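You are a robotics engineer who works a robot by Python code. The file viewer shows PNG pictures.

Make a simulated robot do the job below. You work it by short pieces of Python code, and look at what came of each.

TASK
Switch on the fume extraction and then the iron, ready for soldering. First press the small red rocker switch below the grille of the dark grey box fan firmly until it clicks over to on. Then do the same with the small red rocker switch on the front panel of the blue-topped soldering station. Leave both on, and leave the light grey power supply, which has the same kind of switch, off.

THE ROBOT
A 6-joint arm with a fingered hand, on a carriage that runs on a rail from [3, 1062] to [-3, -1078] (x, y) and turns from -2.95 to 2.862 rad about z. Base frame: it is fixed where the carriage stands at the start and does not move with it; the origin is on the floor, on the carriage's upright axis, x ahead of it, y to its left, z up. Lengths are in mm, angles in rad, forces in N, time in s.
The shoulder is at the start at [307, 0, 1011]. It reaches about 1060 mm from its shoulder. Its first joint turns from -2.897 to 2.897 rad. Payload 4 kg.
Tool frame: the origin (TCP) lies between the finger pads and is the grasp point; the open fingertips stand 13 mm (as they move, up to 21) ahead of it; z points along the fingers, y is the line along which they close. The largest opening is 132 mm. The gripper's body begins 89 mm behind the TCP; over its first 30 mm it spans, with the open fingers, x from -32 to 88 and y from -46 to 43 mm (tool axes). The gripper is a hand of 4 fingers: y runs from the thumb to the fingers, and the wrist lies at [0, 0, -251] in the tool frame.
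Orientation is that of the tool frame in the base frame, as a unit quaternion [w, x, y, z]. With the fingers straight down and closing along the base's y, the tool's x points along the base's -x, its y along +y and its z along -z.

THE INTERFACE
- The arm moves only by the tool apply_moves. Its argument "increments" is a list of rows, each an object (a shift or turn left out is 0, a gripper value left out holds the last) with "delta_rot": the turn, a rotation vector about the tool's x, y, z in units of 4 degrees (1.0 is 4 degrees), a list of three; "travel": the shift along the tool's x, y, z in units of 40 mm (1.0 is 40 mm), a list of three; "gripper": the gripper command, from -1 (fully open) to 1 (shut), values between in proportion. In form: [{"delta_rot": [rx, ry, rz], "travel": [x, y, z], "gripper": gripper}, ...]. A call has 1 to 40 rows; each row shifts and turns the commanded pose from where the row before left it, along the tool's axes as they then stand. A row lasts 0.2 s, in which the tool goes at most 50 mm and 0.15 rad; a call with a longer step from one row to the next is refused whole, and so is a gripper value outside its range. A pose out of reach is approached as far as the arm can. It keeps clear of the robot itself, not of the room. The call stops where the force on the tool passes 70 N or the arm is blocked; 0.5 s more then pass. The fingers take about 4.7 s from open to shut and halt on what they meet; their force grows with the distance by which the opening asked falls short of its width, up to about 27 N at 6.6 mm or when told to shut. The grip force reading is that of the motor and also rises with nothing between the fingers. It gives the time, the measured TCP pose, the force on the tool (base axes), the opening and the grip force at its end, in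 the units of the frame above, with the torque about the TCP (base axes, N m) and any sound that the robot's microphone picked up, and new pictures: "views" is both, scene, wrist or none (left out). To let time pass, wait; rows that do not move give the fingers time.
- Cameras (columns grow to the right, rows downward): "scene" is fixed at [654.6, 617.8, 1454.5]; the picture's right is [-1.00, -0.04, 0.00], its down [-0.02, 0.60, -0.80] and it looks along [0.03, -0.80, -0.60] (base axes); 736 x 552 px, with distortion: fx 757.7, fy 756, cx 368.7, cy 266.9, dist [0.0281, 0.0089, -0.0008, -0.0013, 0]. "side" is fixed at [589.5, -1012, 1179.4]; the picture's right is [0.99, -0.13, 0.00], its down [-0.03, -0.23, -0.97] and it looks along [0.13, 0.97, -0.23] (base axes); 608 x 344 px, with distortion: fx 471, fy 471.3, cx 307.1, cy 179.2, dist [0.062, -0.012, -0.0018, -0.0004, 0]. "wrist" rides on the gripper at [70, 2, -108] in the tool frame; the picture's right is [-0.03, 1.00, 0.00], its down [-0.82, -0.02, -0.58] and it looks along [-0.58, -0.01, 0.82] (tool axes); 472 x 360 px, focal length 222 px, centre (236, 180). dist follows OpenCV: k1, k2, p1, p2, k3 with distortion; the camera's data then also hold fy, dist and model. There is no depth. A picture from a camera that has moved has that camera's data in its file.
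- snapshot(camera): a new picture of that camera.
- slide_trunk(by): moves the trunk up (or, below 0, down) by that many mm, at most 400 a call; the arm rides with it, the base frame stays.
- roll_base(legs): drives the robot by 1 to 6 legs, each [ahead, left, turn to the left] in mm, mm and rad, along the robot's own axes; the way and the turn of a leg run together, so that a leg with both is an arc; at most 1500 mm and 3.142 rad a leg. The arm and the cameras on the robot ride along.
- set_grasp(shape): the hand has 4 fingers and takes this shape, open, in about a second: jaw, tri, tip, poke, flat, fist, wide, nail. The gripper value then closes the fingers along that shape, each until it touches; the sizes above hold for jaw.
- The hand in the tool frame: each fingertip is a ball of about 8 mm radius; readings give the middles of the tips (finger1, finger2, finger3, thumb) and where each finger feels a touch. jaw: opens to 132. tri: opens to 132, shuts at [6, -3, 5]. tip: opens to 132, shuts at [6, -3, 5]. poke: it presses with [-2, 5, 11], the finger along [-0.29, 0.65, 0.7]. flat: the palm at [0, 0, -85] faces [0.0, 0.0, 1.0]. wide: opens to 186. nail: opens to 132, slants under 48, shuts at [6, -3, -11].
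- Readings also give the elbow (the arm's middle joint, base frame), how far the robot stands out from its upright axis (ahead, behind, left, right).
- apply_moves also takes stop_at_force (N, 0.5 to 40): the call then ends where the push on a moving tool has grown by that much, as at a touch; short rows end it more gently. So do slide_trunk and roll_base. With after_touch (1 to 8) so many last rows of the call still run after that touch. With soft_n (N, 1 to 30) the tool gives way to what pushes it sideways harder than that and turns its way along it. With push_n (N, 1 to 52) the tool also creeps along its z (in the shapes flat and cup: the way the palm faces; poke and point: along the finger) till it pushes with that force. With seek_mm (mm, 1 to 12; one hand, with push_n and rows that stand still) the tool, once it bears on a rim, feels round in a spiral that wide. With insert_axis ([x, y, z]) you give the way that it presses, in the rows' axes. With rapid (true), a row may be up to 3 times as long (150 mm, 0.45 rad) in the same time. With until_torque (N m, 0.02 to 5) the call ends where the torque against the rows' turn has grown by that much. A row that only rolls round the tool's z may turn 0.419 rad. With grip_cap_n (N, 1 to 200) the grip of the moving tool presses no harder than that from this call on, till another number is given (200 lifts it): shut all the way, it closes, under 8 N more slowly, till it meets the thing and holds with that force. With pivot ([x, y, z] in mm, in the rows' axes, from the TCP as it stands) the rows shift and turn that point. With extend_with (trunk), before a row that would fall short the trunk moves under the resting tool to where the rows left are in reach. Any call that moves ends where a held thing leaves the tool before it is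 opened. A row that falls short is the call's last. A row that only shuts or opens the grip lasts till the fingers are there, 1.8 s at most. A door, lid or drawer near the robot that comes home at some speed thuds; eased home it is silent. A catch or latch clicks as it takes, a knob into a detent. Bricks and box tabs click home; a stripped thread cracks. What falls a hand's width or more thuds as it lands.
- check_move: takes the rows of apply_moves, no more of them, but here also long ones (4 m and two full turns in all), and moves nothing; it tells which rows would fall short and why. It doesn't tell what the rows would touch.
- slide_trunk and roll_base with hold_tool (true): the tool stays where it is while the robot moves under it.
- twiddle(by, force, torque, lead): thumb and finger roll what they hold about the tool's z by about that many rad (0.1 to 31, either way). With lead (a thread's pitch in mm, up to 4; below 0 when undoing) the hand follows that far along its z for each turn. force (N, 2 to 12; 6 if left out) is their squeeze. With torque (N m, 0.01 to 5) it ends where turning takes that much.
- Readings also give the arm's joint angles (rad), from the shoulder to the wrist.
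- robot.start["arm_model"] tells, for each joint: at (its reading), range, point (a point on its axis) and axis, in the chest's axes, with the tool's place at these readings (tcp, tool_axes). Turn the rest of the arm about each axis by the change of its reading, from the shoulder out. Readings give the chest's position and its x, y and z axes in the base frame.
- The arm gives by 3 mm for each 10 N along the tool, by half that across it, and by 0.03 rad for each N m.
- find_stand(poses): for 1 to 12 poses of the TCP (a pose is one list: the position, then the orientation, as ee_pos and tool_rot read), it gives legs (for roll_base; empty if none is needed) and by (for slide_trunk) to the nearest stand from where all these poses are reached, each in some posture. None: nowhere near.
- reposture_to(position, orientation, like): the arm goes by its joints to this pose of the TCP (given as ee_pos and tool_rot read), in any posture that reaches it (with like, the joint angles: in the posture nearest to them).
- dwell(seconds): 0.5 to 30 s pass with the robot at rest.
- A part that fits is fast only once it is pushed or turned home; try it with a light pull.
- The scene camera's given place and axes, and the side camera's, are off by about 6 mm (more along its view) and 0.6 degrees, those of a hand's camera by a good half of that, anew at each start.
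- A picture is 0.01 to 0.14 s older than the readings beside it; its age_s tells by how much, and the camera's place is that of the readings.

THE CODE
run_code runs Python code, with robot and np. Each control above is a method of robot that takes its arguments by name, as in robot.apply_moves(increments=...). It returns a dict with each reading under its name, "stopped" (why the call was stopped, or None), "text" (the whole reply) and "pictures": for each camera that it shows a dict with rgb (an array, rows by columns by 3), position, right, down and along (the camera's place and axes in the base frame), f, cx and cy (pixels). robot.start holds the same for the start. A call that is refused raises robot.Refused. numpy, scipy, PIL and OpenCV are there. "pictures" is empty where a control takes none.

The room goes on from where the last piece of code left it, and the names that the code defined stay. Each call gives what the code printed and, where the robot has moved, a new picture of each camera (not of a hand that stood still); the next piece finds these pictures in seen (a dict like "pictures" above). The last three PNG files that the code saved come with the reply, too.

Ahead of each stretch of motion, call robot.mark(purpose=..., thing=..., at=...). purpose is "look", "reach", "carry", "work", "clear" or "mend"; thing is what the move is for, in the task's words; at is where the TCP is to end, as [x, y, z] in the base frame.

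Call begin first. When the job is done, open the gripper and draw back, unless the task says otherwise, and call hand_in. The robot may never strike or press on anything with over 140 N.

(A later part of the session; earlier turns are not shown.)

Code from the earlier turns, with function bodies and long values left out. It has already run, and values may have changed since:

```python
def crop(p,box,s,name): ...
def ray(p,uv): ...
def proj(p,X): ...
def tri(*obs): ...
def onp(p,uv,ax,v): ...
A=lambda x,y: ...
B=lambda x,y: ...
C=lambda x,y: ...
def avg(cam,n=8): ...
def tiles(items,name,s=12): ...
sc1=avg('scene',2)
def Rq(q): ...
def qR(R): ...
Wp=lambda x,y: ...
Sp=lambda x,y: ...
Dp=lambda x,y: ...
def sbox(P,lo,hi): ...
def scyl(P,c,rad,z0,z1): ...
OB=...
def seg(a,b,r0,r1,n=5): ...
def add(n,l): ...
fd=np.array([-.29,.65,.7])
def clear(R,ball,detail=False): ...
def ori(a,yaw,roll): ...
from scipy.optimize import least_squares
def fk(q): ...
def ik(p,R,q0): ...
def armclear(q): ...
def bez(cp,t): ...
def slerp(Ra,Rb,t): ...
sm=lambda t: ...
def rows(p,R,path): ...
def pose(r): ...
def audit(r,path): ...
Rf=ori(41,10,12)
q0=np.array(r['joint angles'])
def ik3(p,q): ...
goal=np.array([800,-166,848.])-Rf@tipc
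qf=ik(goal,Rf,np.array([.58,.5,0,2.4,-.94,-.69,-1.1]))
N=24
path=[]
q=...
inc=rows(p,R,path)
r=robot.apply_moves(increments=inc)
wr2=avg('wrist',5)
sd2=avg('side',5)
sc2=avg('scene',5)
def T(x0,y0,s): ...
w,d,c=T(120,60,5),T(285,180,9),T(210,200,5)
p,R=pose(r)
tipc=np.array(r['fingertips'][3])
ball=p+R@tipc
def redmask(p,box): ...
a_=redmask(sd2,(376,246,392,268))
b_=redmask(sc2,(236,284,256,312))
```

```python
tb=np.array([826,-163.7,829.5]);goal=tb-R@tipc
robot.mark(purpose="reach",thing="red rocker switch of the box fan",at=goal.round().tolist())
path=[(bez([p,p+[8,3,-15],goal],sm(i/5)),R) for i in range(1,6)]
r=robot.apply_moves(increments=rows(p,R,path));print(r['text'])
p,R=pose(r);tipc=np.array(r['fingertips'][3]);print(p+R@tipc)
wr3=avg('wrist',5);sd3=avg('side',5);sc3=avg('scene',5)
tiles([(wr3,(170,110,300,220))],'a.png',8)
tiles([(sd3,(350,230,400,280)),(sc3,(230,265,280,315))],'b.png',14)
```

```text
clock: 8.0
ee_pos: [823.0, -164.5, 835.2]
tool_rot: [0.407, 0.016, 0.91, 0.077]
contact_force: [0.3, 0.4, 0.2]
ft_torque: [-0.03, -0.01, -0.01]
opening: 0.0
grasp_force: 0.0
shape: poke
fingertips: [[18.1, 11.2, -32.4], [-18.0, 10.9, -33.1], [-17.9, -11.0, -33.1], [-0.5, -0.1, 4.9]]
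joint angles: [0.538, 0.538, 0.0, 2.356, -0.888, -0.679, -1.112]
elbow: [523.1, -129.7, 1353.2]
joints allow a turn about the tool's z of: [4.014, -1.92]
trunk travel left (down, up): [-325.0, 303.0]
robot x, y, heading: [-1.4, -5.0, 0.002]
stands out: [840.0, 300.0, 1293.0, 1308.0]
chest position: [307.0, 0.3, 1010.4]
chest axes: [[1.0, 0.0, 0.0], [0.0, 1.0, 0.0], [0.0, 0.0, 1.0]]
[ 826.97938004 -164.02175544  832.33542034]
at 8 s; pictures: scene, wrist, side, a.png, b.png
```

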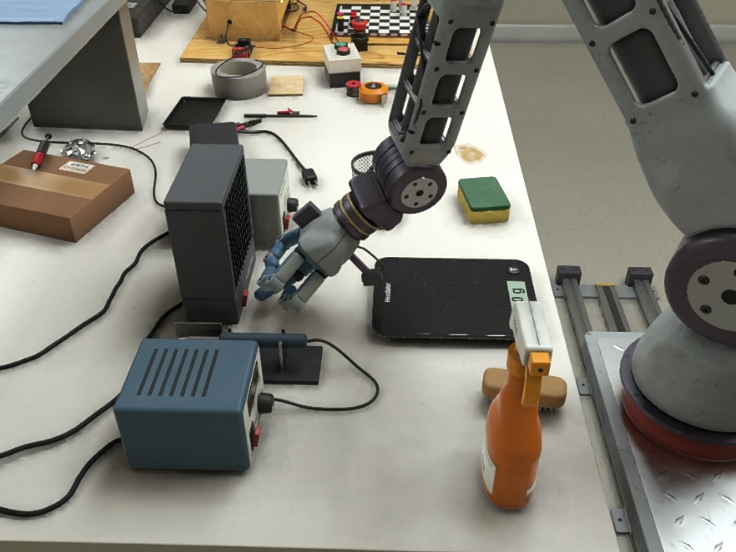

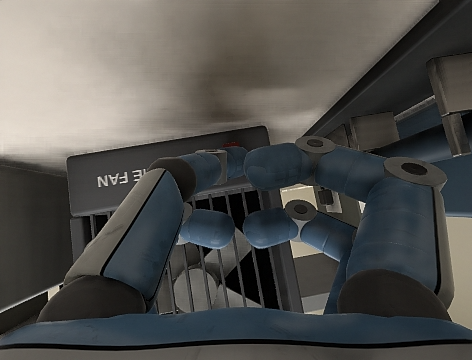

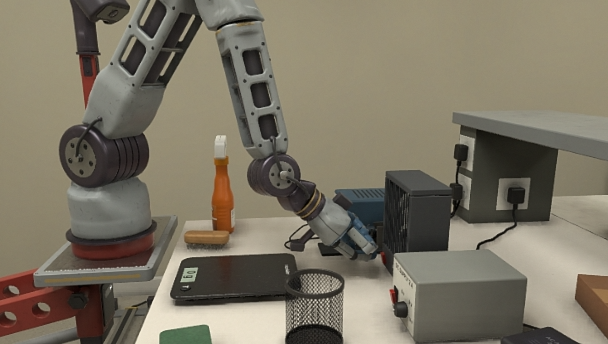

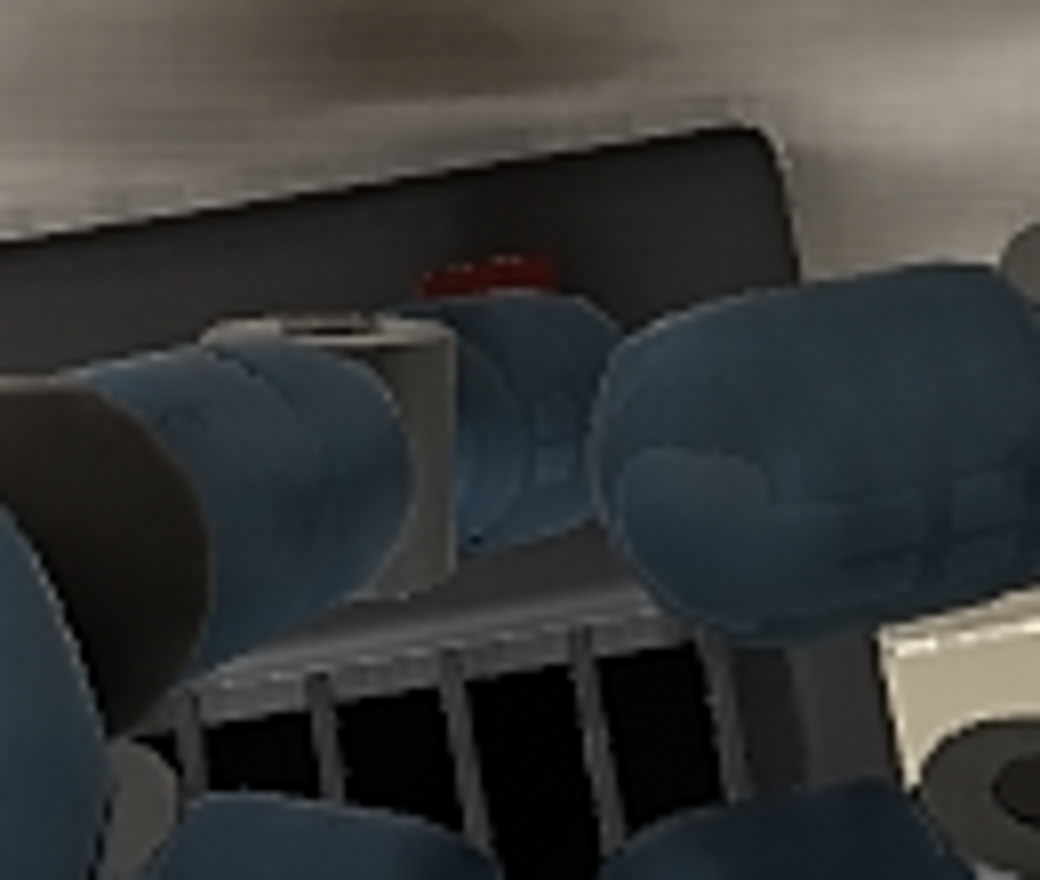

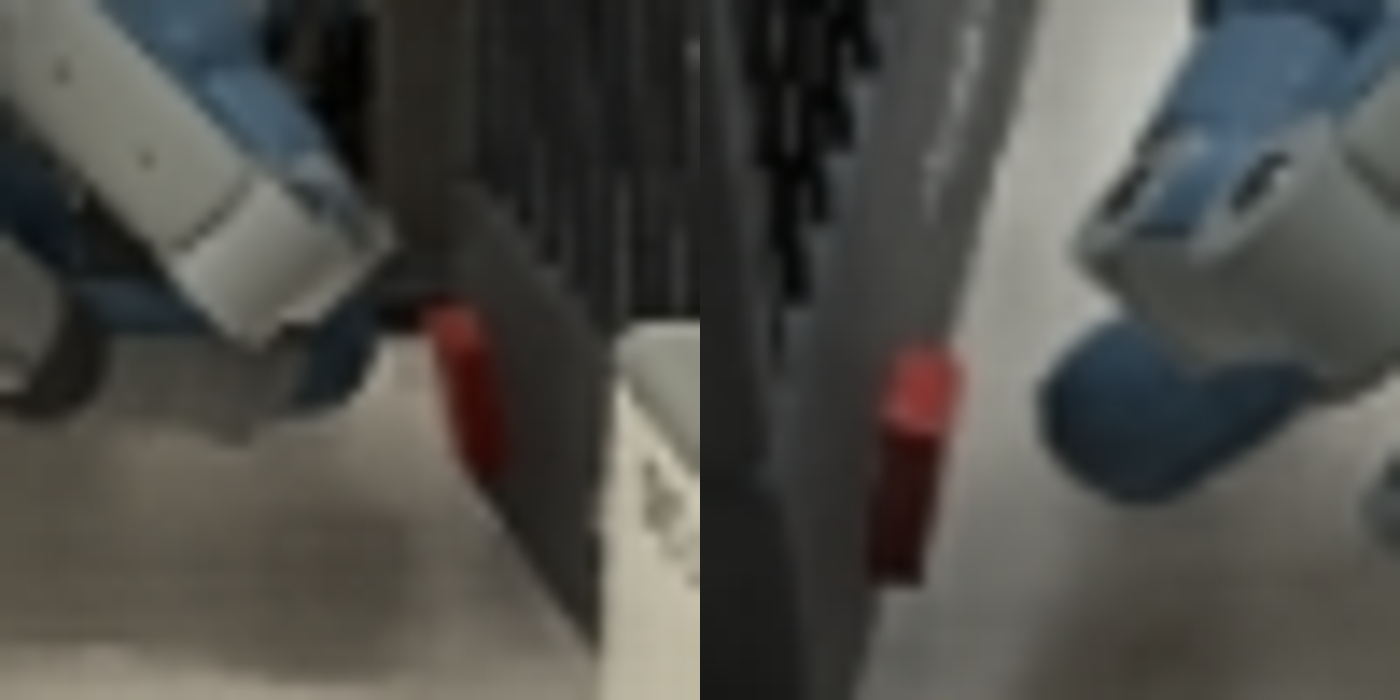

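```python
s=robot.snapshot(camera='wrist');print(s['text']);print(wr2['position'],wr3['position'],r['ee_pos'])
w,d,c=T(170,110,8),T(350,230,14),T(230,265,14)
print('ball',tri((sd3,d(322,348)),(sc3,c(1125-700,412))))
print('top',tri((sd3,d(452,322)),(sc3,c(922-700,388))))
print('bottom side',tri((sd3,d(484,465)),(sc3,c(900-700,545))))
p,R=pose(r);b=p+R@tipc
print('wrist ball',onp(wr3,w(525,410),0,b[0]),'rocker bottom',[onp(wr3,w(*u),0,848) for u in[(418,272),(551,252)]])
```

```text
taken
[ 672.  -170.5  868.2] [ 694.8 -168.4  854.1] [823.0, -164.5, 835.2]
ball (array([ 828.9, -165.4,  824. ]), [0.2, 0.2])
top (array([ 847.8, -164.8,  826.8]), [0.1, 0.1])
bottom side (array([ 852.5, -166.8,  805.8]), [0.2, 0.2])
wrist ball [ 827.  -162.3  827.3] rocker bottom [array([ 848. , -168.6,  809.2]), array([ 848. , -156.6,  809.4])]
at 8 s; pictures: none, as the robot has not moved
```

```python
offs=[[3,0,-1.0],[6,0,-1.5]]+[[x,0,-1.5] for x in np.arange(7.5,18.1,1.5)]
robot.mark(purpose="work",thing="red rocker switch of the box fan",at=(p+offs[-1]).round().tolist())
r=robot.apply_moves(increments=rows(p,R,[(p+o,R) for o in offs]),stop_at_force=7);print(r['text'])
sd4=avg('side',2);sc4=avg('scene',2)
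tiles([(sd4,(350,230,400,280)),(sc4,(230,265,280,315))],'b.png',14)
```

```text
clock: 10.5
ee_pos: [839.6, -162.3, 832.8]
tool_rot: [0.407, 0.016, 0.91, 0.077]
contact_force: [-3.5, 0.3, 1.2]
ft_torque: [0.0, 0.0, 0.02]
opening: 0.0
grasp_force: 0.0
shape: poke
fingertips: [[18.1, 11.2, -32.4], [-18.0, 10.9, -33.1], [-17.9, -11.0, -33.1], [0.0, 0.6, 5.5]]
touch: [-, -, -, [-8.4, 1.0, 11.7]]
joint angles: [0.513, 0.555, 0.0, 2.314, -0.887, -0.66, -1.087]
elbow: [529.3, -124.6, 1349.6]
joints allow a turn about the tool's z of: [4.014, -1.92]
trunk travel left (down, up): [-325.0, 303.0]
robot x, y, heading: [-1.4, -5.0, 0.002]
stands out: [857.0, 300.0, 1293.0, 1308.0]
chest position: [306.9, 0.3, 1010.4]
chest axes: [[1.0, 0.0, 0.0001], [0.0, 1.0, 0.0], [-0.0001, 0.0, 1.0]]
heard: click
at 11 s; pictures: scene, wrist, side, b.png
```

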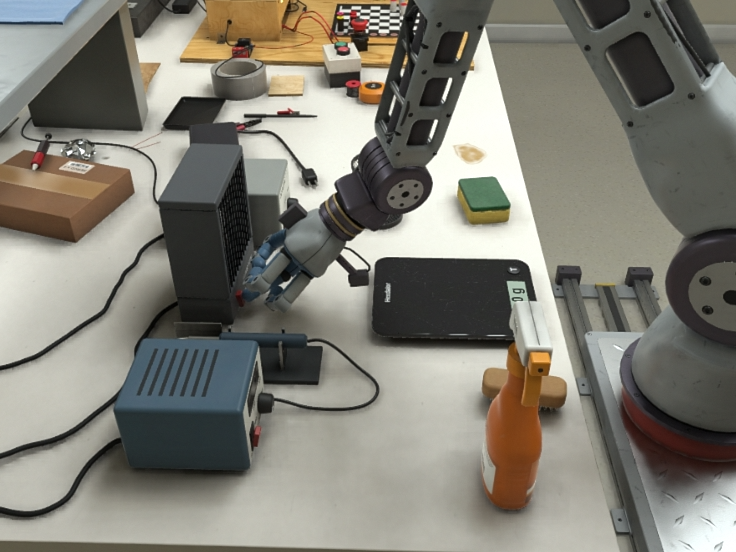

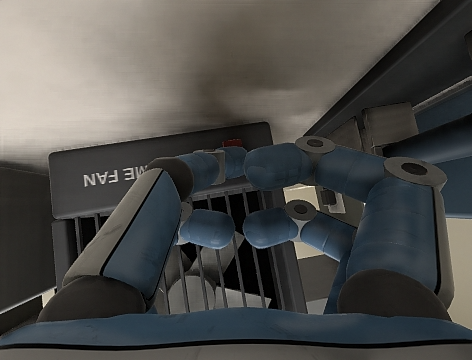

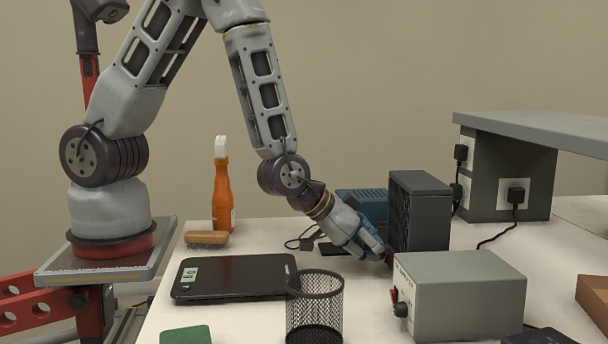

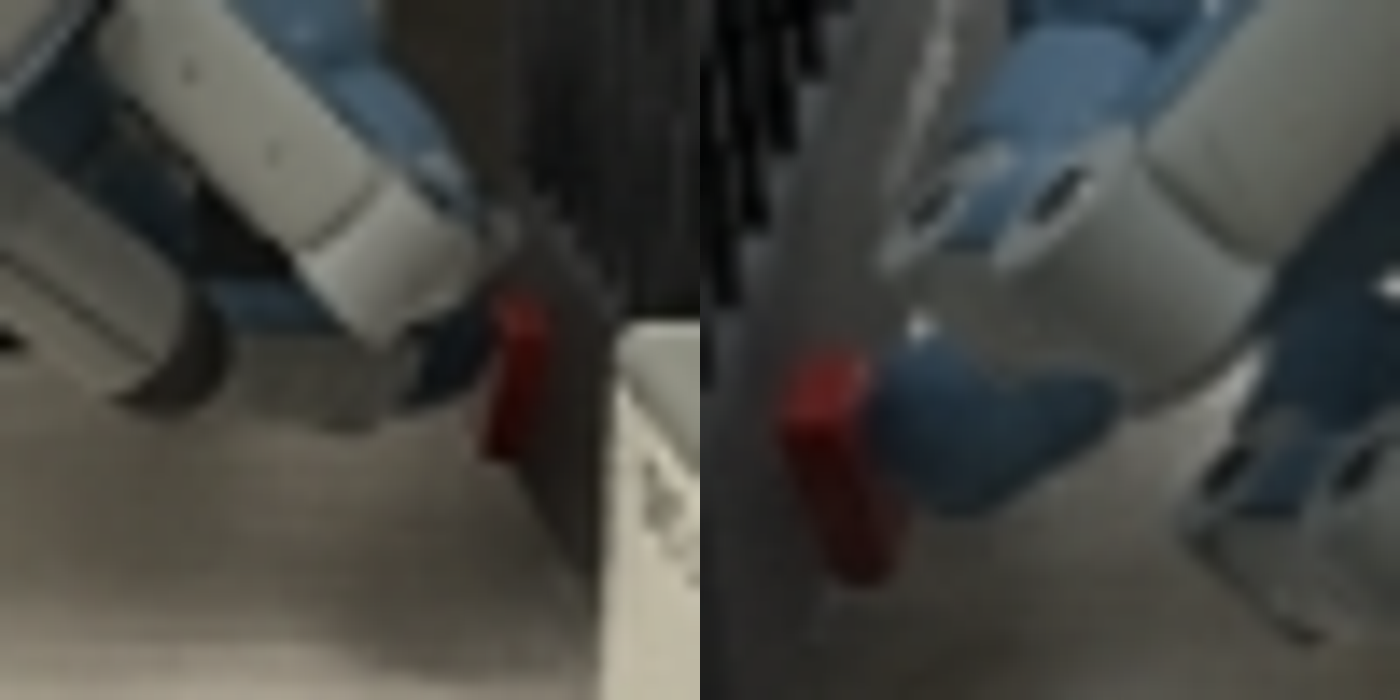

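```python
print(R.T@np.array([-1,-34,33.6])+tipc)
wt=dict(wr3);p3=np.array([823.0,-164.5,835.2]);wt['position']=R.T@(wr3['position']-p3)
for k in('right','down','along'):wt[k]=R.T@wr3[k]
print(wt['position'])
for n,uv,x in [('f1 kn',(414,170),28),('f1 j2',(315,143),28),('f2 j2',(300,209),-8)]: print(n,onp(wt,uv,0,x))
H=[];HN=[];tipc=np.array([-.5,-.1,4.9])
for n,x,s,j2,tp in[('f1',18,1,(33.5,-22.5),(11.2,-32.4)),('f2',-18,1,(33,-23),(11,-33)),('f3',-18,-1,(33,-23),(11,-33))]:
    for dx in(-4,4):
        add(n,seg([x+dx,s*28,-88],[x+dx,s*59,-46],11,10)+seg([x+dx,s*59,-46],[x+dx,s*j2[0],j2[1]],10,8.5)+seg([x+dx,s*j2[0],j2[1]],[x+dx/3,s*tp[0],tp[1]],8.5,8.5,3))
add('th',seg([18,-28,-88],tipc-58*fd,12,11)+seg(tipc-58*fd,tipc-22*fd,11,10))
for y in(-10,10): add('cam',[(73,y,-111,17)])
add('cam',seg([30,0,-112],[70,0,-112],8,8,3)+seg([35,0,-130],[75,0,-135],4,4,3))
for x in(-18,18):
    for y in(-28,0,28): add('palm',seg([x,y,-100],[x*.7,y*.6,-130],19,19,2))
for y in(-15,15): add('box',seg([-40,y,-103],[-40,y,-118],14,14,2))
add('wrist',[(0,0,-150,34),(0,0,-175,36),(0,0,-200,50),(0,0,-251,60)])
H=np.array(H);HN=np.array(HN)
ball=np.array([786.5,80.5,831.]);L=[]
for a in range(30,56,3):
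    for yaw in range(-55,31,5):
        for roll in range(-60,50,10):
            Rs=ori(a,yaw,roll);cs=clear(Rs,ball,True)+clear(Rs,ball-[18,0,0],True)
            L.append((min(v[0]/(3 if k=='bottle' else 1 if k=='station' else 1.6) for k,v in cs),a,yaw,roll,round(float(Rs[0]@fd),2)))
for l in sorted(L,reverse=True)[:12]:
    Rs=ori(*l[1:4]);q=ik(ball-Rs@tipc,Rs,np.array([-.5,.5,0,2.3,1.,-.8,-2.]));print(l,clear(Rs,ball,True),q.round(2))
```

```text
[-27.76088082 -28.49918195 -22.23467969]
[  71.34677709    3.34565641 -108.19475025]
f1 kn [ 28.   64.3 -42.8]
f1 j2 [ 28.   36.5 -19.9]
f2 j2 [ -8.   34.3 -22.9]
(10.4, 39, -45, -40, 0.78) [('station', (10.4, 'f2')), ('table', (17.6, 'f1')), ('knob', (26.9, 'th')), ('cord', (44.0, 'th'))] [-0.58  0.58 -0.    2.29  1.59 -0.86 -2.62]
(9.375, 33, -45, -30, 0.89) [('station', (9.6, 'f2')), ('table', (15.0, 'f1')), ('knob', (28.8, 'th')), ('cord', (42.1, 'th'))] [-0.62  0.63 -0.    2.3   1.54 -0.97 -2.35]
(9.1, 42, -45, -40, 0.76) [('station', (9.1, 'f2')), ('table', (20.0, 'f1')), ('knob', (26.4, 'th')), ('cord', (44.0, 'th'))] [-0.56  0.55  0.    2.29  1.62 -0.81 -2.67]
(8.874999999999998, 36, -45, -40, 0.8) [('station', (11.5, 'f2')), ('table', (14.2, 'f1')), ('knob', (27.4, 'th')), ('cord', (43.9, 'th'))] [-0.6   0.6   0.    2.3   1.56 -0.92 -2.57]
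(8.874999999999998, 36, -50, -40, 0.81) [('station', (9.6, 'f2')), ('table', (14.2, 'f1')), ('knob', (28.9, 'th')), ('cord', (46.1, 'th'))] [-0.6   0.62 -0.    2.24  1.68 -0.94 -2.61]
(8.4, 36, -45, -30, 0.87) [('station', (8.4, 'f2')), ('table', (17.2, 'f1')), ('knob', (28.3, 'th')), ('cord', (42.2, 'th'))] [-0.6   0.6   0.    2.3   1.56 -0.92 -2.4 ]
(8.3, 39, -50, -40, 0.79) [('station', (8.3, 'f2')), ('table', (17.6, 'f1')), ('knob', (28.3, 'th')), ('cord', (46.0, 'th'))] [-0.59  0.6  -0.    2.24  1.7  -0.89 -2.66]
(8.1, 30, -45, -20, 0.95) [('station', (8.1, 'f2')), ('table', (15.9, 'f1')), ('knob', (30.3, 'th')), ('cord', (41.4, 'th'))] [-0.63  0.66 -0.    2.3   1.53 -1.03 -2.13]
(8.033333333333333, 42, -40, -40, 0.74) [('station', (8.9, 'f3')), ('table', (20.0, 'f1')), ('knob', (24.9, 'th')), ('bottle', (41.3, 'wrist'))] [-0.55  0.54  0.    2.33  1.5  -0.78 -2.63]
(7.9, 42, -40, -30, 0.82) [('station', (7.9, 'f2')), ('table', (21.9, 'f1')), ('knob', (25.9, 'th')), ('cord', (39.7, 'th'))] [-0.55  0.54  0.    2.33  1.5  -0.78 -2.46]
(7.7, 33, -50, -30, 0.89) [('station', (7.7, 'f2')), ('table', (15.0, 'f1')), ('knob', (30.3, 'th')), ('cord', (45.0, 'th'))] [-0.62  0.65 -0.    2.24  1.66 -1.   -2.39]
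(7.5, 45, -45, -40, 0.74) [('station', (7.5, 'f2')), ('table', (22.4, 'f1')), ('knob', (25.8, 'th')), ('cord', (44.0, 'th'))] [-0.54  0.53  0.    2.28  1.66 -0.76 -2.74]
at 11 s; pictures: none, as the robot has not moved
```

```python
Rs=ori(39,-45,-38);p,R=pose(r)
goal=np.array([766,84,848.])-Rs@tipc
back=[(p+[-4,0,0.5],R),(p+[-12,0,3],R),(p+[-22,0,11],R),(p+[-30,0,26],R)]
p1=back[-1][0];N=22;path=[]
for i in range(1,N+1):
    u=i/N;t=0.75*sm(u)+0.25*(1-(1-u)**2)
    path.append((bez([p1,p1+[-35,0,120],[790,20,1030],[760,90,980],goal],t),slerp(R,Rs,sm((u-0.08)/0.72))))
audit(r,back+path)
inc=rows(p,R,back+path)
print(robot.check_move(increments=inc)['text'])
```

```text
[ 836. -162.  833.] 4 0.0 [ 0.52  0.55  0.    2.32 -0.89 -0.67 -1.09] ('fan', (13.2, 'f3')) (135.4, 'scale')
[ 828. -162.  836.] 8 0.0 [ 0.53  0.54  0.    2.35 -0.89 -0.67 -1.1 ] ('iron', (16.5, 'f1')) (137.9, 'scale')
[ 818. -162.  844.] 13 0.0 [ 0.54  0.51  0.    2.37 -0.91 -0.67 -1.09] ('iron', (21.4, 'f1')) (142.0, 'bottle')
[ 810. -162.  859.] 17 0.0 [ 0.55  0.46  0.    2.39 -0.95 -0.66 -1.05] ('iron', (32.5, 'f1')) (143.8, 'bottle')
[ 806. -162.  871.] 13 0.0 [ 0.56  0.42  0.    2.4  -0.99 -0.64 -1.01] ('iron', (40.7, 'f1')) (145.0, 'bottle')
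[ 802. -159.  886.] 16 0.001 [ 0.55  0.38  0.    2.41 -1.03 -0.62 -0.96] ('fan', (46.7, 'f3')) (146.4, 'bottle')
[ 798. -152.  903.] 18 0.013 [ 0.54  0.32  0.    2.42 -1.05 -0.59 -0.92] ('fan', (50.8, 'f3')) (147.8, 'bottle')
[ 794. -142.  920.] 20 0.028 [ 0.5   0.26  0.    2.44 -1.03 -0.53 -0.89] ('fan', (54.9, 'f3')) (149.4, 'bottle')
[ 791. -128.  937.] 22 0.041 [ 0.44  0.19  0.    2.46 -0.97 -0.45 -0.9 ] ('fan', (58.8, 'f3')) (151.1, 'bottle')
[ 788. -109.  952.] 24 0.051 [ 0.36  0.12  0.    2.48 -0.84 -0.35 -0.96] ('fan', (62.3, 'f3')) (153.0, 'bottle')
[785. -88. 965.] 25 0.06 [ 0.25  0.06  0.    2.49 -0.55 -0.24 -1.17] ('fan', (67.5, 'f3')) (153.4, 'table')
[783. -64. 975.] 26 0.066 [ 0.12  0.02  0.    2.5   0.15 -0.18 -1.79] ('fan', (80.7, 'f3')) (134.9, 'bottle')
[781. -40. 981.] 25 0.07 [-0.02  0.01  0.    2.49  0.98 -0.23 -2.52] ('station', (91.0, 'f1')) (116.9, 'bottle')
[778. -15. 983.] 25 0.071 [-0.15  0.02  0.    2.48  1.36 -0.36 -2.82] ('station', (91.7, 'f1')) (103.8, 'bottle')
[776.   7. 981.] 23 0.07 [-0.27  0.05  0.    2.45  1.53 -0.49 -2.91] ('bottle', (86.5, 'wrist')) (96.6, 'bottle')
[773.  28. 974.] 22 0.067 [-0.37  0.09  0.    2.43  1.62 -0.61 -2.93] ('bottle', (80.3, 'wrist')) (90.4, 'bottle')
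[771.  45. 964.] 20 0.062 [-0.45  0.15  0.    2.4   1.68 -0.71 -2.92] ('bottle', (71.0, 'wrist')) (81.0, 'bottle')
[768.  60. 951.] 19 0.055 [-0.51  0.21  0.    2.38  1.72 -0.78 -2.89] ('bottle', (59.7, 'wrist')) (69.7, 'bottle')
[766.  70. 936.] 19 0.045 [-0.56  0.28  0.    2.36  1.74 -0.84 -2.86] ('bottle', (50.2, 'wrist')) (60.2, 'bottle')
[765.  78. 919.] 18 0.033 [-0.59  0.34  0.    2.34  1.75 -0.87 -2.82] ('station', (41.6, 'f2')) (54.0, 'bottle')
[764.  83. 902.] 18 0.018 [-0.6   0.39  0.    2.33  1.73 -0.88 -2.77] ('station', (31.8, 'f2')) (50.0, 'bottle')
[763.  85. 886.] 16 0.003 [-0.61  0.43  0.    2.34  1.71 -0.88 -2.72] ('station', (26.1, 'f2')) (46.3, 'bottle')
[763.  86. 872.] 14 0.0 [-0.61  0.47  0.    2.34  1.68 -0.88 -2.67] ('station', (25.9, 'f2')) (41.2, 'bottle')
[763.  87. 861.] 11 0.0 [-0.62  0.49  0.    2.34  1.66 -0.88 -2.64] ('station', (26.2, 'f2')) (38.3, 'bottle')
[763.  87. 853.] 7 0.0 [-0.61  0.51  0.    2.34  1.64 -0.88 -2.61] ('station', (26.1, 'f2')) (37.0, 'bottle')
[763.  87. 851.] 3 0.0 [-0.61  0.52  0.    2.34  1.64 -0.87 -2.6 ] ('station', (26.0, 'f2')) (36.7, 'bottle')
every row is in reach
fingertips at the last pose, as now bent (base frame): [[734.0, 110.0, 856.0], [762.0, 113.0, 878.0], [756.0, 95.0, 888.0], [766.0, 81.0, 848.0]]
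at 13 s; pictures: scene, wrist, side
```

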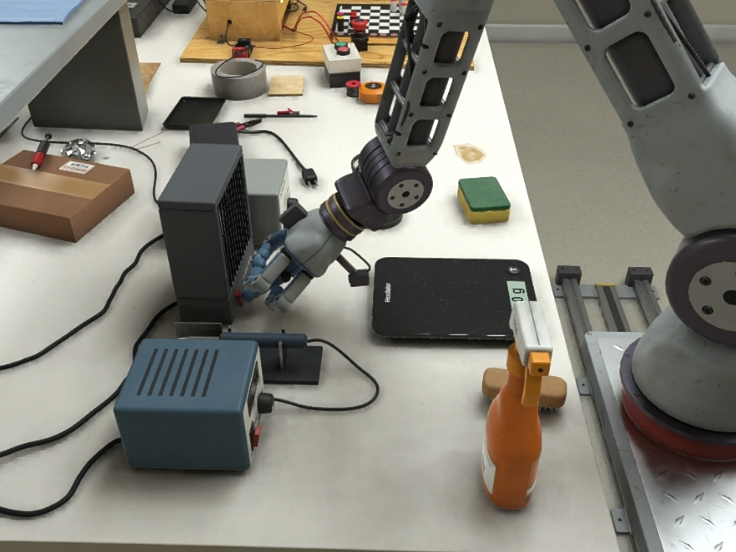

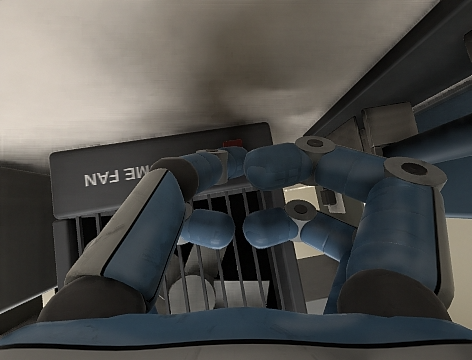

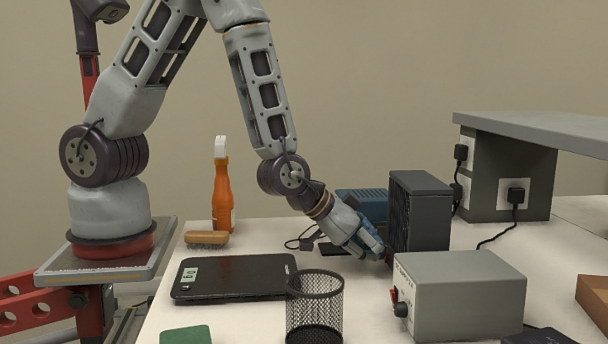

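```python
pc=p+np.array([0.5,-2.5,0])
goal=np.array([768,83,848.])-Rs@tipc
back=[(pc+[-5,0,0.5],R),(pc+[-15,0,4],R),(pc+[-24,0,13],R)]
p1=back[-1][0];qa=ik(p1,R,np.array(r['joint angles']));qb=ik(goal,Rs,np.array([-.61,.52,0,2.34,1.64,-.87,-2.6]))
N=24;path=[];q=qa.copy()
for i in range(1,N+1):
    u=i/N;t=sm(u);tw=sm((u-0.1)/0.75)
    q[4:]=(qa*(1-tw)+qb*tw)[4:];q[5]+=0.42*np.sin(np.pi*tw)
    pp=bez([p1,p1+[-45,0,110],[835,-10,1020],[762,95,975],goal],t);q=ik3(pp,q);path.append((pp,fk(q)[1]))
audit(r,back+path)
inc=rows(pc,R,back+path)
print(robot.check_move(increments=inc)['text'])
```

```text
[ 835. -165.  833.] 5 0.0 [ 0.52  0.55  0.    2.32 -0.9  -0.67 -1.09] ('fan', (13.7, 'f3')) (135.4, 'scale')
[ 825. -165.  837.] 11 0.0 [ 0.54  0.53 -0.    2.35 -0.9  -0.67 -1.1 ] ('iron', (19.4, 'f1')) (138.9, 'scale')
[ 816. -165.  846.] 13 0.0 [ 0.55  0.5   0.    2.37 -0.93 -0.67 -1.08] ('iron', (24.9, 'f1')) (142.4, 'bottle')
[ 815. -165.  848.] 2 0.003 [ 0.55  0.5  -0.    2.37 -0.93 -0.67 -1.08] ('iron', (26.1, 'f1')) (142.6, 'bottle')
[ 813. -164.  854.] 7 0.008 [ 0.55  0.48 -0.    2.38 -0.93 -0.67 -1.08] ('iron', (29.8, 'f1')) (143.2, 'bottle')
[ 809. -163.  864.] 10 0.014 [ 0.55  0.45 -0.    2.4  -0.92 -0.67 -1.09] ('iron', (35.0, 'f1')) (144.0, 'bottle')
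[ 806. -160.  877.] 13 0.031 [ 0.53  0.41 -0.    2.43 -0.87 -0.64 -1.11] ('iron', (40.3, 'f1')) (144.9, 'bottle')
[ 803. -154.  891.] 16 0.045 [ 0.5   0.35 -0.    2.45 -0.78 -0.61 -1.17] ('iron', (45.7, 'f1')) (145.9, 'bottle')
[ 800. -145.  907.] 18 0.051 [ 0.45  0.29  0.    2.48 -0.66 -0.56 -1.24] ('fan', (51.7, 'f3')) (147.0, 'bottle')
[ 799. -132.  923.] 20 0.048 [ 0.38  0.23  0.    2.5  -0.51 -0.5  -1.33] ('fan', (54.0, 'f3')) (148.3, 'bottle')
[ 798. -116.  937.] 22 0.037 [ 0.3   0.18  0.    2.51 -0.34 -0.44 -1.43] ('fan', (55.4, 'f3')) (149.7, 'bottle')
[798. -96. 950.] 24 0.025 [ 0.22  0.13  0.    2.52 -0.15 -0.39 -1.55] ('fan', (56.7, 'f3')) (136.6, 'bottle')
[798. -74. 961.] 25 0.02 [ 0.14  0.1   0.    2.52  0.06 -0.36 -1.67] ('fan', (63.9, 'f3')) (121.9, 'bottle')
[797. -50. 968.] 25 0.022 [ 0.06  0.08  0.    2.53  0.27 -0.35 -1.79] ('station', (72.6, 'f1')) (107.5, 'bottle')
[795. -26. 971.] 25 0.02 [-0.03  0.07  0.    2.53  0.48 -0.37 -1.92] ('station', (75.7, 'f1')) (92.4, 'bottle')
[793.  -3. 971.] 24 0.021 [-0.13  0.07  0.    2.53  0.69 -0.41 -2.04] ('bottle', (66.6, 'wrist')) (76.6, 'bottle')
[789.  19. 966.] 23 0.035 [-0.23  0.09  0.    2.53  0.89 -0.48 -2.16] ('bottle', (52.7, 'wrist')) (62.8, 'bottle')
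[784.  38. 958.] 21 0.057 [-0.33  0.13  0.    2.52  1.08 -0.57 -2.28] ('bottle', (43.6, 'wrist')) (53.7, 'bottle')
[780.  54. 946.] 20 0.076 [-0.42  0.18  0.    2.49  1.25 -0.65 -2.38] ('bottle', (34.9, 'wrist')) (44.9, 'bottle')
[775.  67. 932.] 19 0.086 [-0.5   0.24  0.    2.46  1.39 -0.73 -2.46] ('bottle', (26.6, 'wrist')) (36.6, 'bottle')
[771.  76. 916.] 18 0.085 [-0.55  0.31  0.    2.42  1.51 -0.8  -2.53] ('bottle', (21.4, 'wrist')) (31.3, 'bottle')
[768.  82. 900.] 17 0.073 [-0.59  0.38  0.    2.38  1.59 -0.85 -2.58] ('bottle', (23.7, 'wrist')) (33.6, 'bottle')
[766.  85. 885.] 16 0.051 [-0.61  0.43  0.    2.36  1.63 -0.87 -2.6 ] ('station', (24.2, 'f2')) (38.4, 'bottle')
[765.  86. 871.] 14 0.03 [-0.61  0.47  0.    2.35  1.63 -0.87 -2.61] ('station', (24.1, 'f2')) (36.8, 'bottle')
[765.  86. 860.] 11 0.021 [-0.61  0.49  0.    2.34  1.63 -0.87 -2.61] ('station', (24.4, 'f2')) (36.7, 'bottle')
[765.  86. 853.] 7 0.013 [-0.61  0.51  0.    2.34  1.63 -0.87 -2.61] ('station', (24.1, 'f2')) (37.4, 'bottle')
[765.  86. 851.] 3 0.005 [-0.61  0.52  0.    2.33  1.63 -0.87 -2.61] ('station', (23.9, 'f2')) (37.9, 'bottle')
every row is in reach
fingertips at the last pose, as now bent (base frame): [[736.0, 112.0, 856.0], [764.0, 115.0, 878.0], [758.0, 97.0, 889.0], [768.0, 83.0, 848.0]]
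at 15 s; pictures: scene, wrist, side
```

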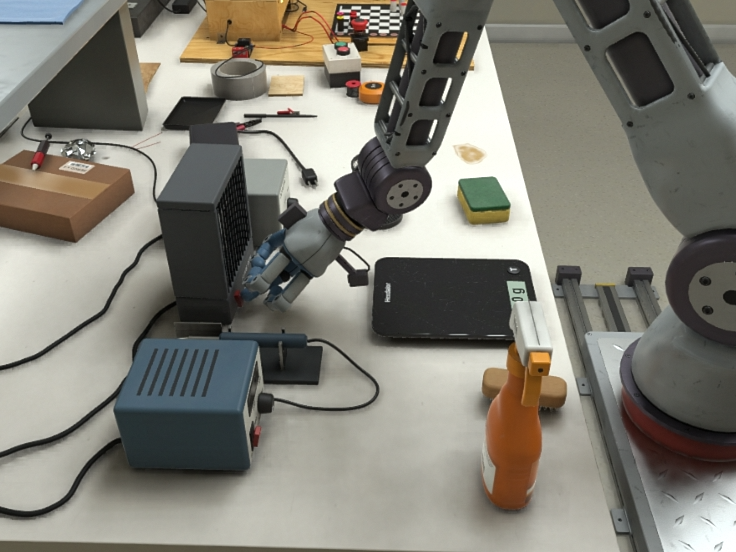

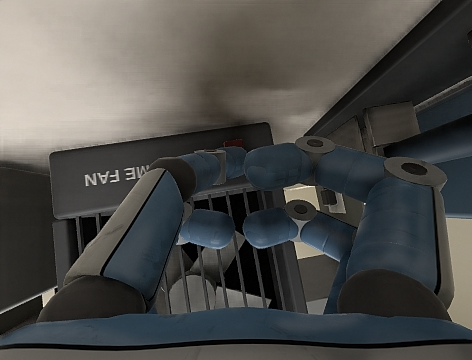

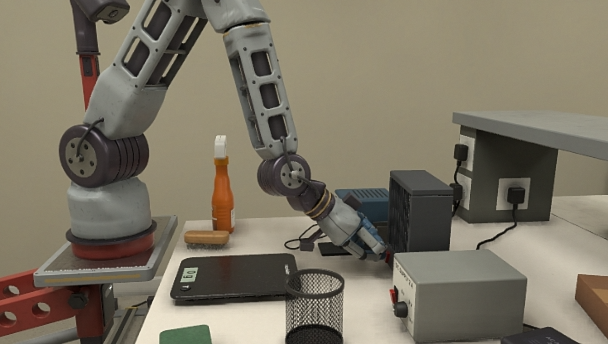

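```python
N=24;path=[];q=qa.copy();Q=[]
for i in range(1,N+1):
    u=i/N;t=sm(u);tw=sm((u-0.08)/0.72)
    q[4:]=(qa*(1-tw)+qb*tw)[4:];q[5]+=0.46*np.sin(np.pi*tw)
    pp=bez([p1,p1+[-50,0,120],[845,-10,1040],[766,115,1010],goal],t);q=ik3(pp,q);path.append((pp,fk(q)[1]));Q.append(q.copy())
def mins(path):
    o={}
    for pp,RR in path:
        P=H[:,:3]@RR.T+pp+[2,0,-7]
        for k,f in OB.items(): o[k]=min(o.get(k,1e9),round(float((f(P)-H[:,3]).min()),1))
    return o
m=mins(path);print(m,np.array(Q).max(0),np.array(Q).min(0))
inc=rows(pc,R,back+path);ck=robot.check_move(increments=inc)['text'];print(ck)
if m['bottle']>33 and min(m.values())>17 and 'every row is in reach' in ck:
    robot.mark(purpose="clear",thing="red rocker switch of the box fan",at=p1.round().tolist())
    r=robot.apply_moves(increments=inc[:3]);print(r['text'])
    if not r['stopped']:
        robot.mark(purpose="reach",thing="red rocker switch of the soldering station",at=goal.round().tolist())
        r=robot.apply_moves(increments=inc[3:]);print(r['text'])
        wr5=avg('wrist',5);sd5=avg('side',5);sc5=avg('scene',5)
        tiles([(wr5,(130,80,310,230))],'a.png',6)
        tiles([(sd5,(300,185,360,245)),(sc5,(245,400,305,460))],'b.png',12)
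```

```text
{'table': 27.9, 'fan': 31.8, 'station': 22.7, 'knob': 41.0, 'stand': 49.1, 'iron': 22.5, 'cord': 48.1, 'scale': 28.8, 'brush': 141.2, 'bottle': 29.7, 'cup': 130.5, 'ps': 79.3} [ 5.51799514e-01  5.20887664e-01 -6.37977743e-18  2.51266446e+00
  1.63260552e+00 -3.06893560e-01 -1.08045087e+00] [-6.14830989e-01  3.46170734e-02 -6.37977743e-18  2.33436995e+00
 -9.26529331e-01 -8.73576195e-01 -2.60516879e+00]
every row is in reach
fingertips at the last pose, as now bent (base frame): [[735.0, 112.0, 856.0], [764.0, 115.0, 878.0], [757.0, 97.0, 888.0], [767.0, 84.0, 848.0]]
at 18 s; pictures: scene, wrist, side
```

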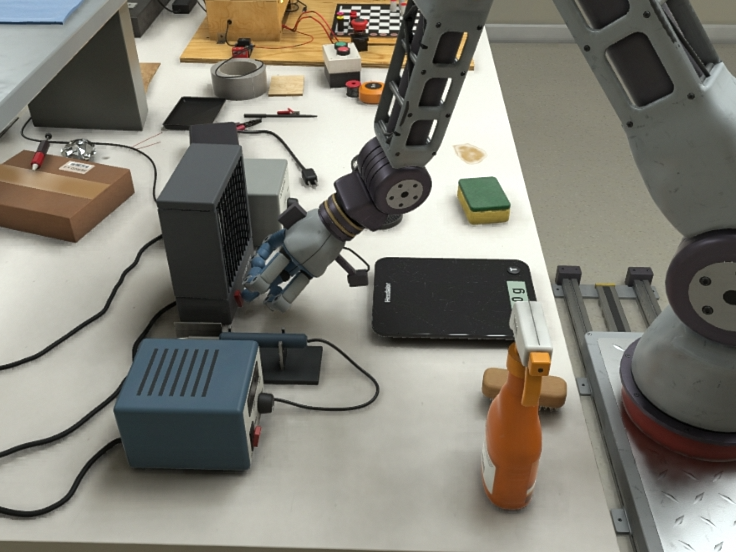

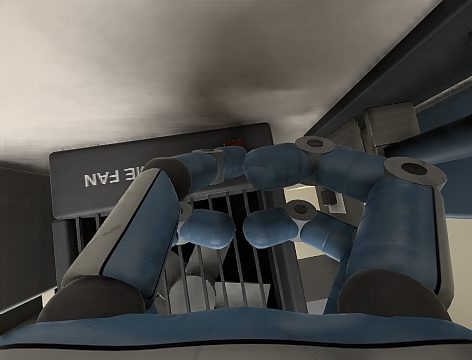

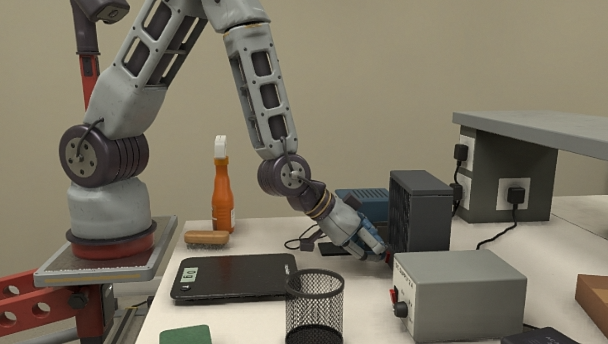

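```python
robot.mark(purpose="clear",thing="red rocker switch of the box fan",at=p1.round().tolist())
r=robot.apply_moves(increments=inc[:3]);print(r['text'])
if not r['stopped']:
    robot.mark(purpose="reach",thing="red rocker switch of the soldering station",at=goal.round().tolist())
    r=robot.apply_moves(increments=inc[3:]);print(r['text'])
    wr5=avg('wrist',3);sd5=avg('side',3);sc5=avg('scene',3)
    tiles([(wr5,(130,80,310,230))],'a.png',6)
    tiles([(sd5,(300,185,360,245)),(sc5,(245,400,305,460))],'b.png',12)
    tiles([(sd5,(360,230,410,280)),(sc5,(220,265,270,315))],'c.png',10)
```

```text
clock: 18.6
ee_pos: [816.1, -163.4, 847.8]
tool_rot: [0.407, 0.016, 0.91, 0.077]
contact_force: [0.8, 0.9, -0.4]
ft_torque: [0.02, -0.02, 0.0]
opening: 0.0
grasp_force: 0.0
shape: poke
fingertips: [[18.1, 11.2, -32.4], [-18.0, 10.9, -33.1], [-17.9, -11.0, -33.1], [0.3, 0.0, 5.6]]
joint angles: [0.545, 0.499, 0.0, 2.375, -0.915, -0.668, -1.086]
elbow: [510.7, -123.0, 1366.4]
joints allow a turn about the tool's z of: [4.014, -1.92]
trunk travel left (down, up): [-325.0, 303.0]
robot x, y, heading: [-1.4, -5.0, 0.002]
stands out: [833.0, 300.0, 1293.0, 1308.0]
chest position: [306.9, 0.3, 1010.4]
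chest axes: [[1.0, 0.0, 0.0], [0.0, 1.0, 0.0], [0.0, 0.0, 1.0]]
clock: 23.8
ee_pos: [766.3, 86.1, 850.4]
tool_rot: [0.324, 0.054, 0.901, -0.285]
contact_force: [0.1, 0.0, -0.1]
ft_torque: [0.01, 0.01, 0.01]
opening: 0.0
grasp_force: 0.0
shape: poke
fingertips: [[18.1, 11.2, -32.4], [-18.0, 10.9, -33.1], [-17.9, -11.0, -33.1], [0.3, 0.0, 5.6]]
joint angles: [-0.613, 0.52, 0.0, 2.335, 1.628, -0.874, -2.602]
elbow: [507.8, 142.2, 1359.2]
joints allow a turn about the tool's z of: [5.585, -0.349]
trunk travel left (down, up): [-325.0, 303.0]
robot x, y, heading: [-1.4, -5.0, 0.002]
stands out: [788.0, 300.0, 1293.0, 1308.0]
chest position: [306.9, 0.3, 1010.4]
chest axes: [[1.0, 0.0, 0.0], [0.0, 1.0, 0.0], [0.0, 0.0, 1.0]]
at 25 s; pictures: scene, wrist, side, a.png, b.png, c.png
```

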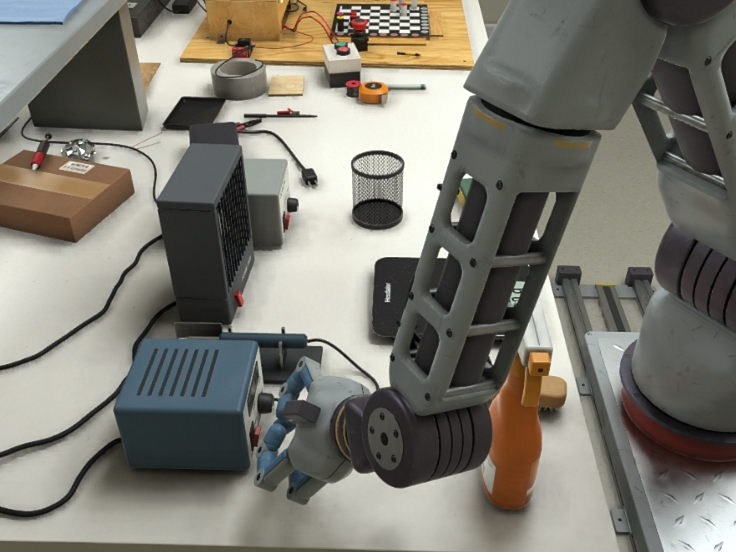

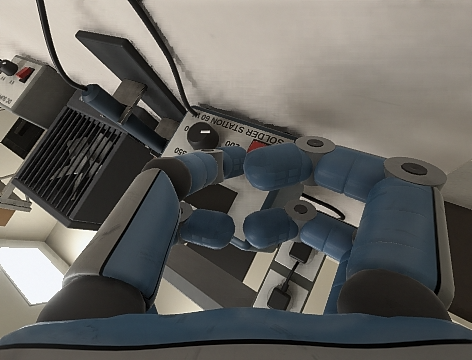

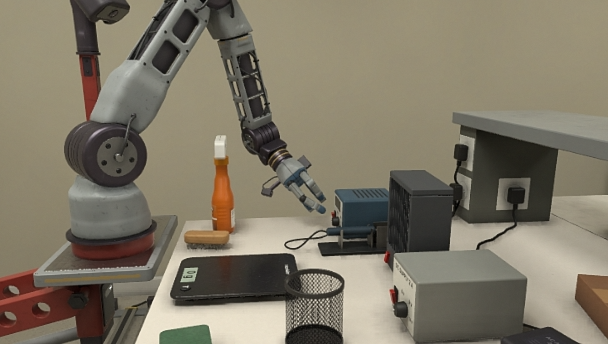

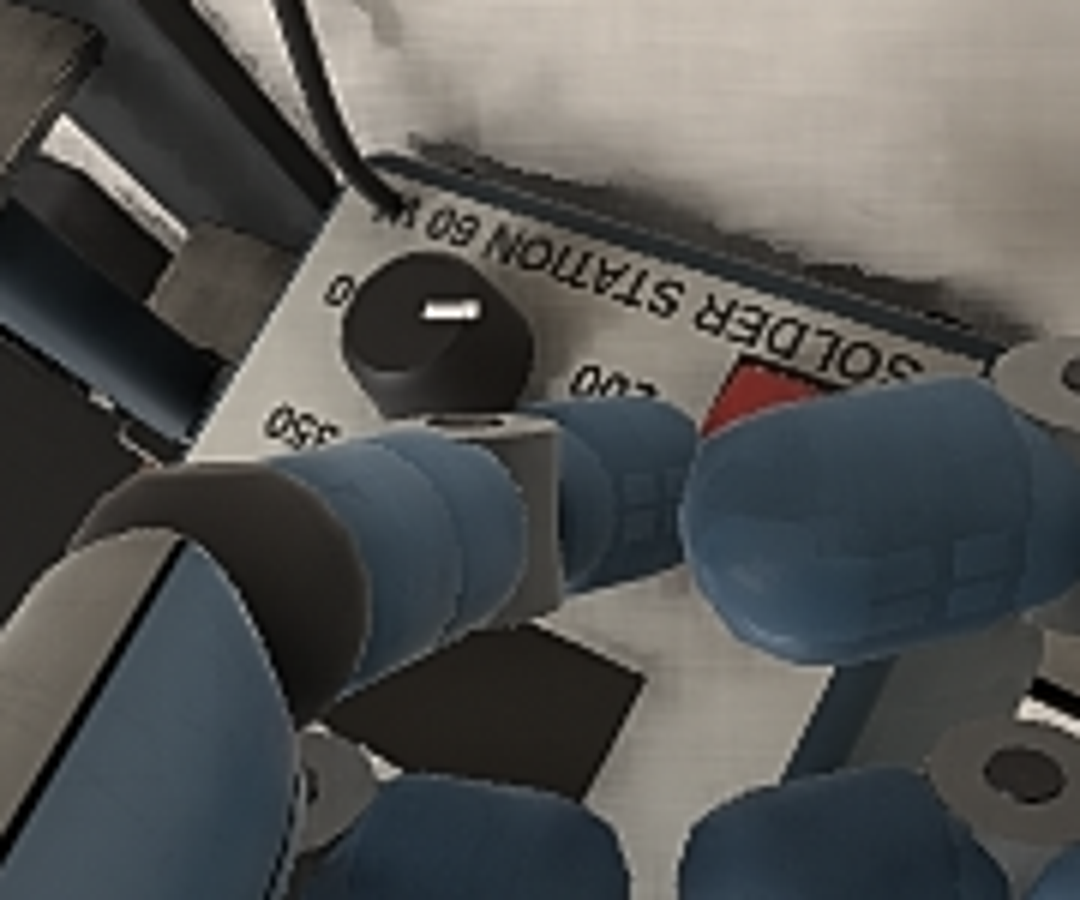

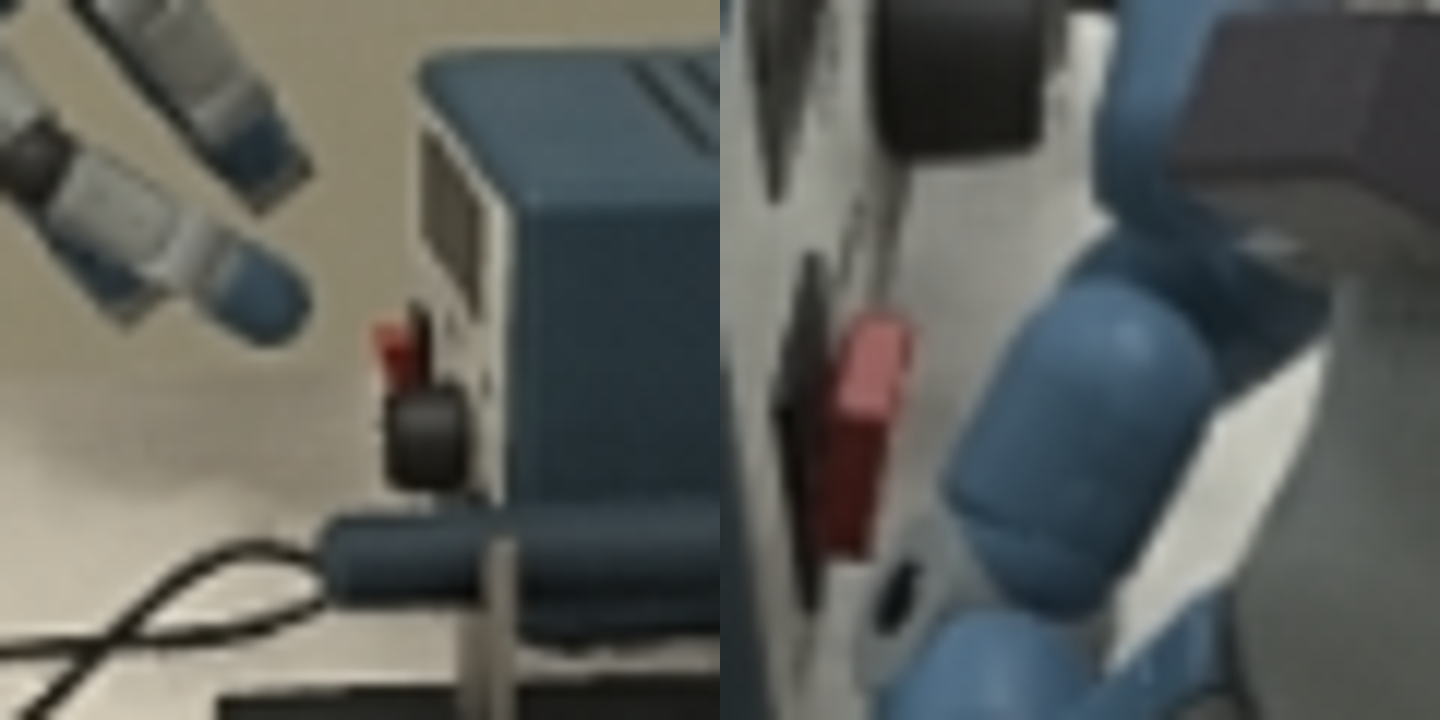

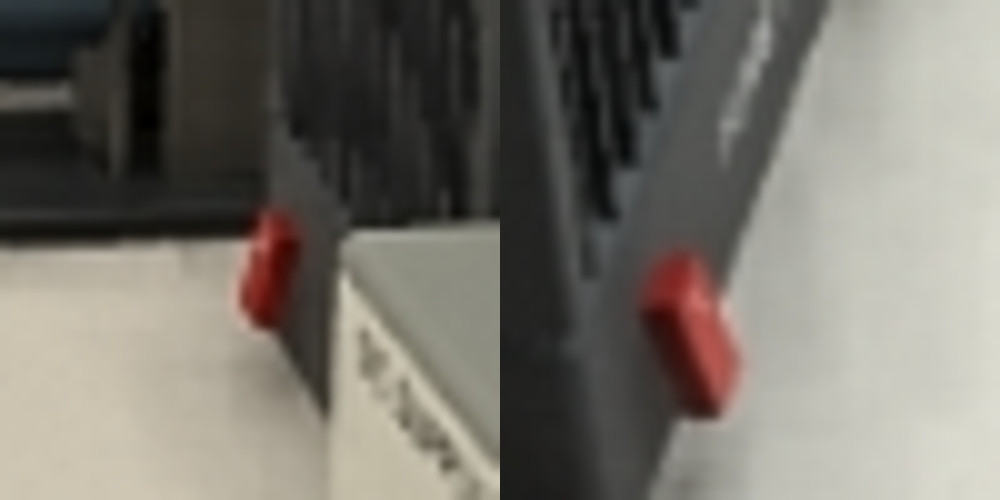

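```python
w,d,c=T(130,80,6),T(300,185,12),T(245,400,12)
p,R=pose(r);tipc=np.array(r['fingertips'][3]);b=p+R@tipc;print('kin',b)
print('side ball',onp(sd5,d(268,303),1,b[1]-1.4))
print('top',tri((sd5,d(390,332)),(sc5,c(875-720,368))))
print('top front corners',onp(sc5,c(912-720,320),2,836),onp(sc5,c(890-720,418),2,836),'bottom',onp(sc5,c(866-720,560),2,816))
bw=onp(wr5,w(633,490),1,b[1]);print('wrist ball',bw,proj(wr5,b),w(633,490))
o,rr=ray(wr5,w(633,490));e=o+rr*((b-o)@rr)-b;print('wrist cam offset',e)
for x in(791,793,795):print(x,[(onp(wr5,w(*u),0,x+e[0])-e).round(1) for u in[(738,364),(818,394)]])
print('knob face',tri((sd5,d(387,438)),(sc1,Sp(675,680))),onp(wr5,w(404,311),0,782+e[0])-e)
print('display corner',tri((sd5,d(422,232)),(sc5,c(775-720,203))),onp(wr5,w(645,677),0,798+e[0])-e)
for i in range(3): print(i,proj(sc5,p+R@np.array(r['fingertips'][i])+[2,-1.4,-8.3]))
print(c(1120-720,370),c(985-720,700))
print('f2 corner',onp(sd5,d(314,172),1,125))
```

```text
kin [769.15901602  83.0046827  846.69931922]
side ball [767.8  81.6 843.6]
top (array([792.7,  80.5, 836.6]), [0.3, 0.3])
top front corners [790.1  74.4 836. ] [790.3  85.7 836. ] bottom [794.3  84.9 816. ]
wrist ball [765.7  83.  845. ] [235.5470716  165.79897527] (235.08333333333331, 161.25)
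wrist cam offset [-1.17255976 -1.17096978 -2.24834374]
791 [array([791. ,  76.4, 821.5]), array([791. ,  87.4, 821.8])]
793 [array([793. ,  75.4, 820.7]), array([793. ,  86.6, 821. ])]
795 [array([795. ,  74.4, 819.9]), array([795. ,  85.8, 820.2])]
knob face (array([784. ,  34.4, 829.4]), [0.1, 0.1]) [781.97255976  35.87096978 832.94834374]
display corner (array([799.3,  80.7, 857.7]), [0.1, 0.1]) [797.97255976  81.67096978 860.14834374]
0 [304.02796125 447.69658015]
1 [274.68920583 434.45026682]
2 [282.61344629 413.72494101]
(277.875, 430.375) (266.625, 457.875)
f2 corner [784.5 125.  858.7]
at 25 s; pictures: none, as the robot has not moved
```

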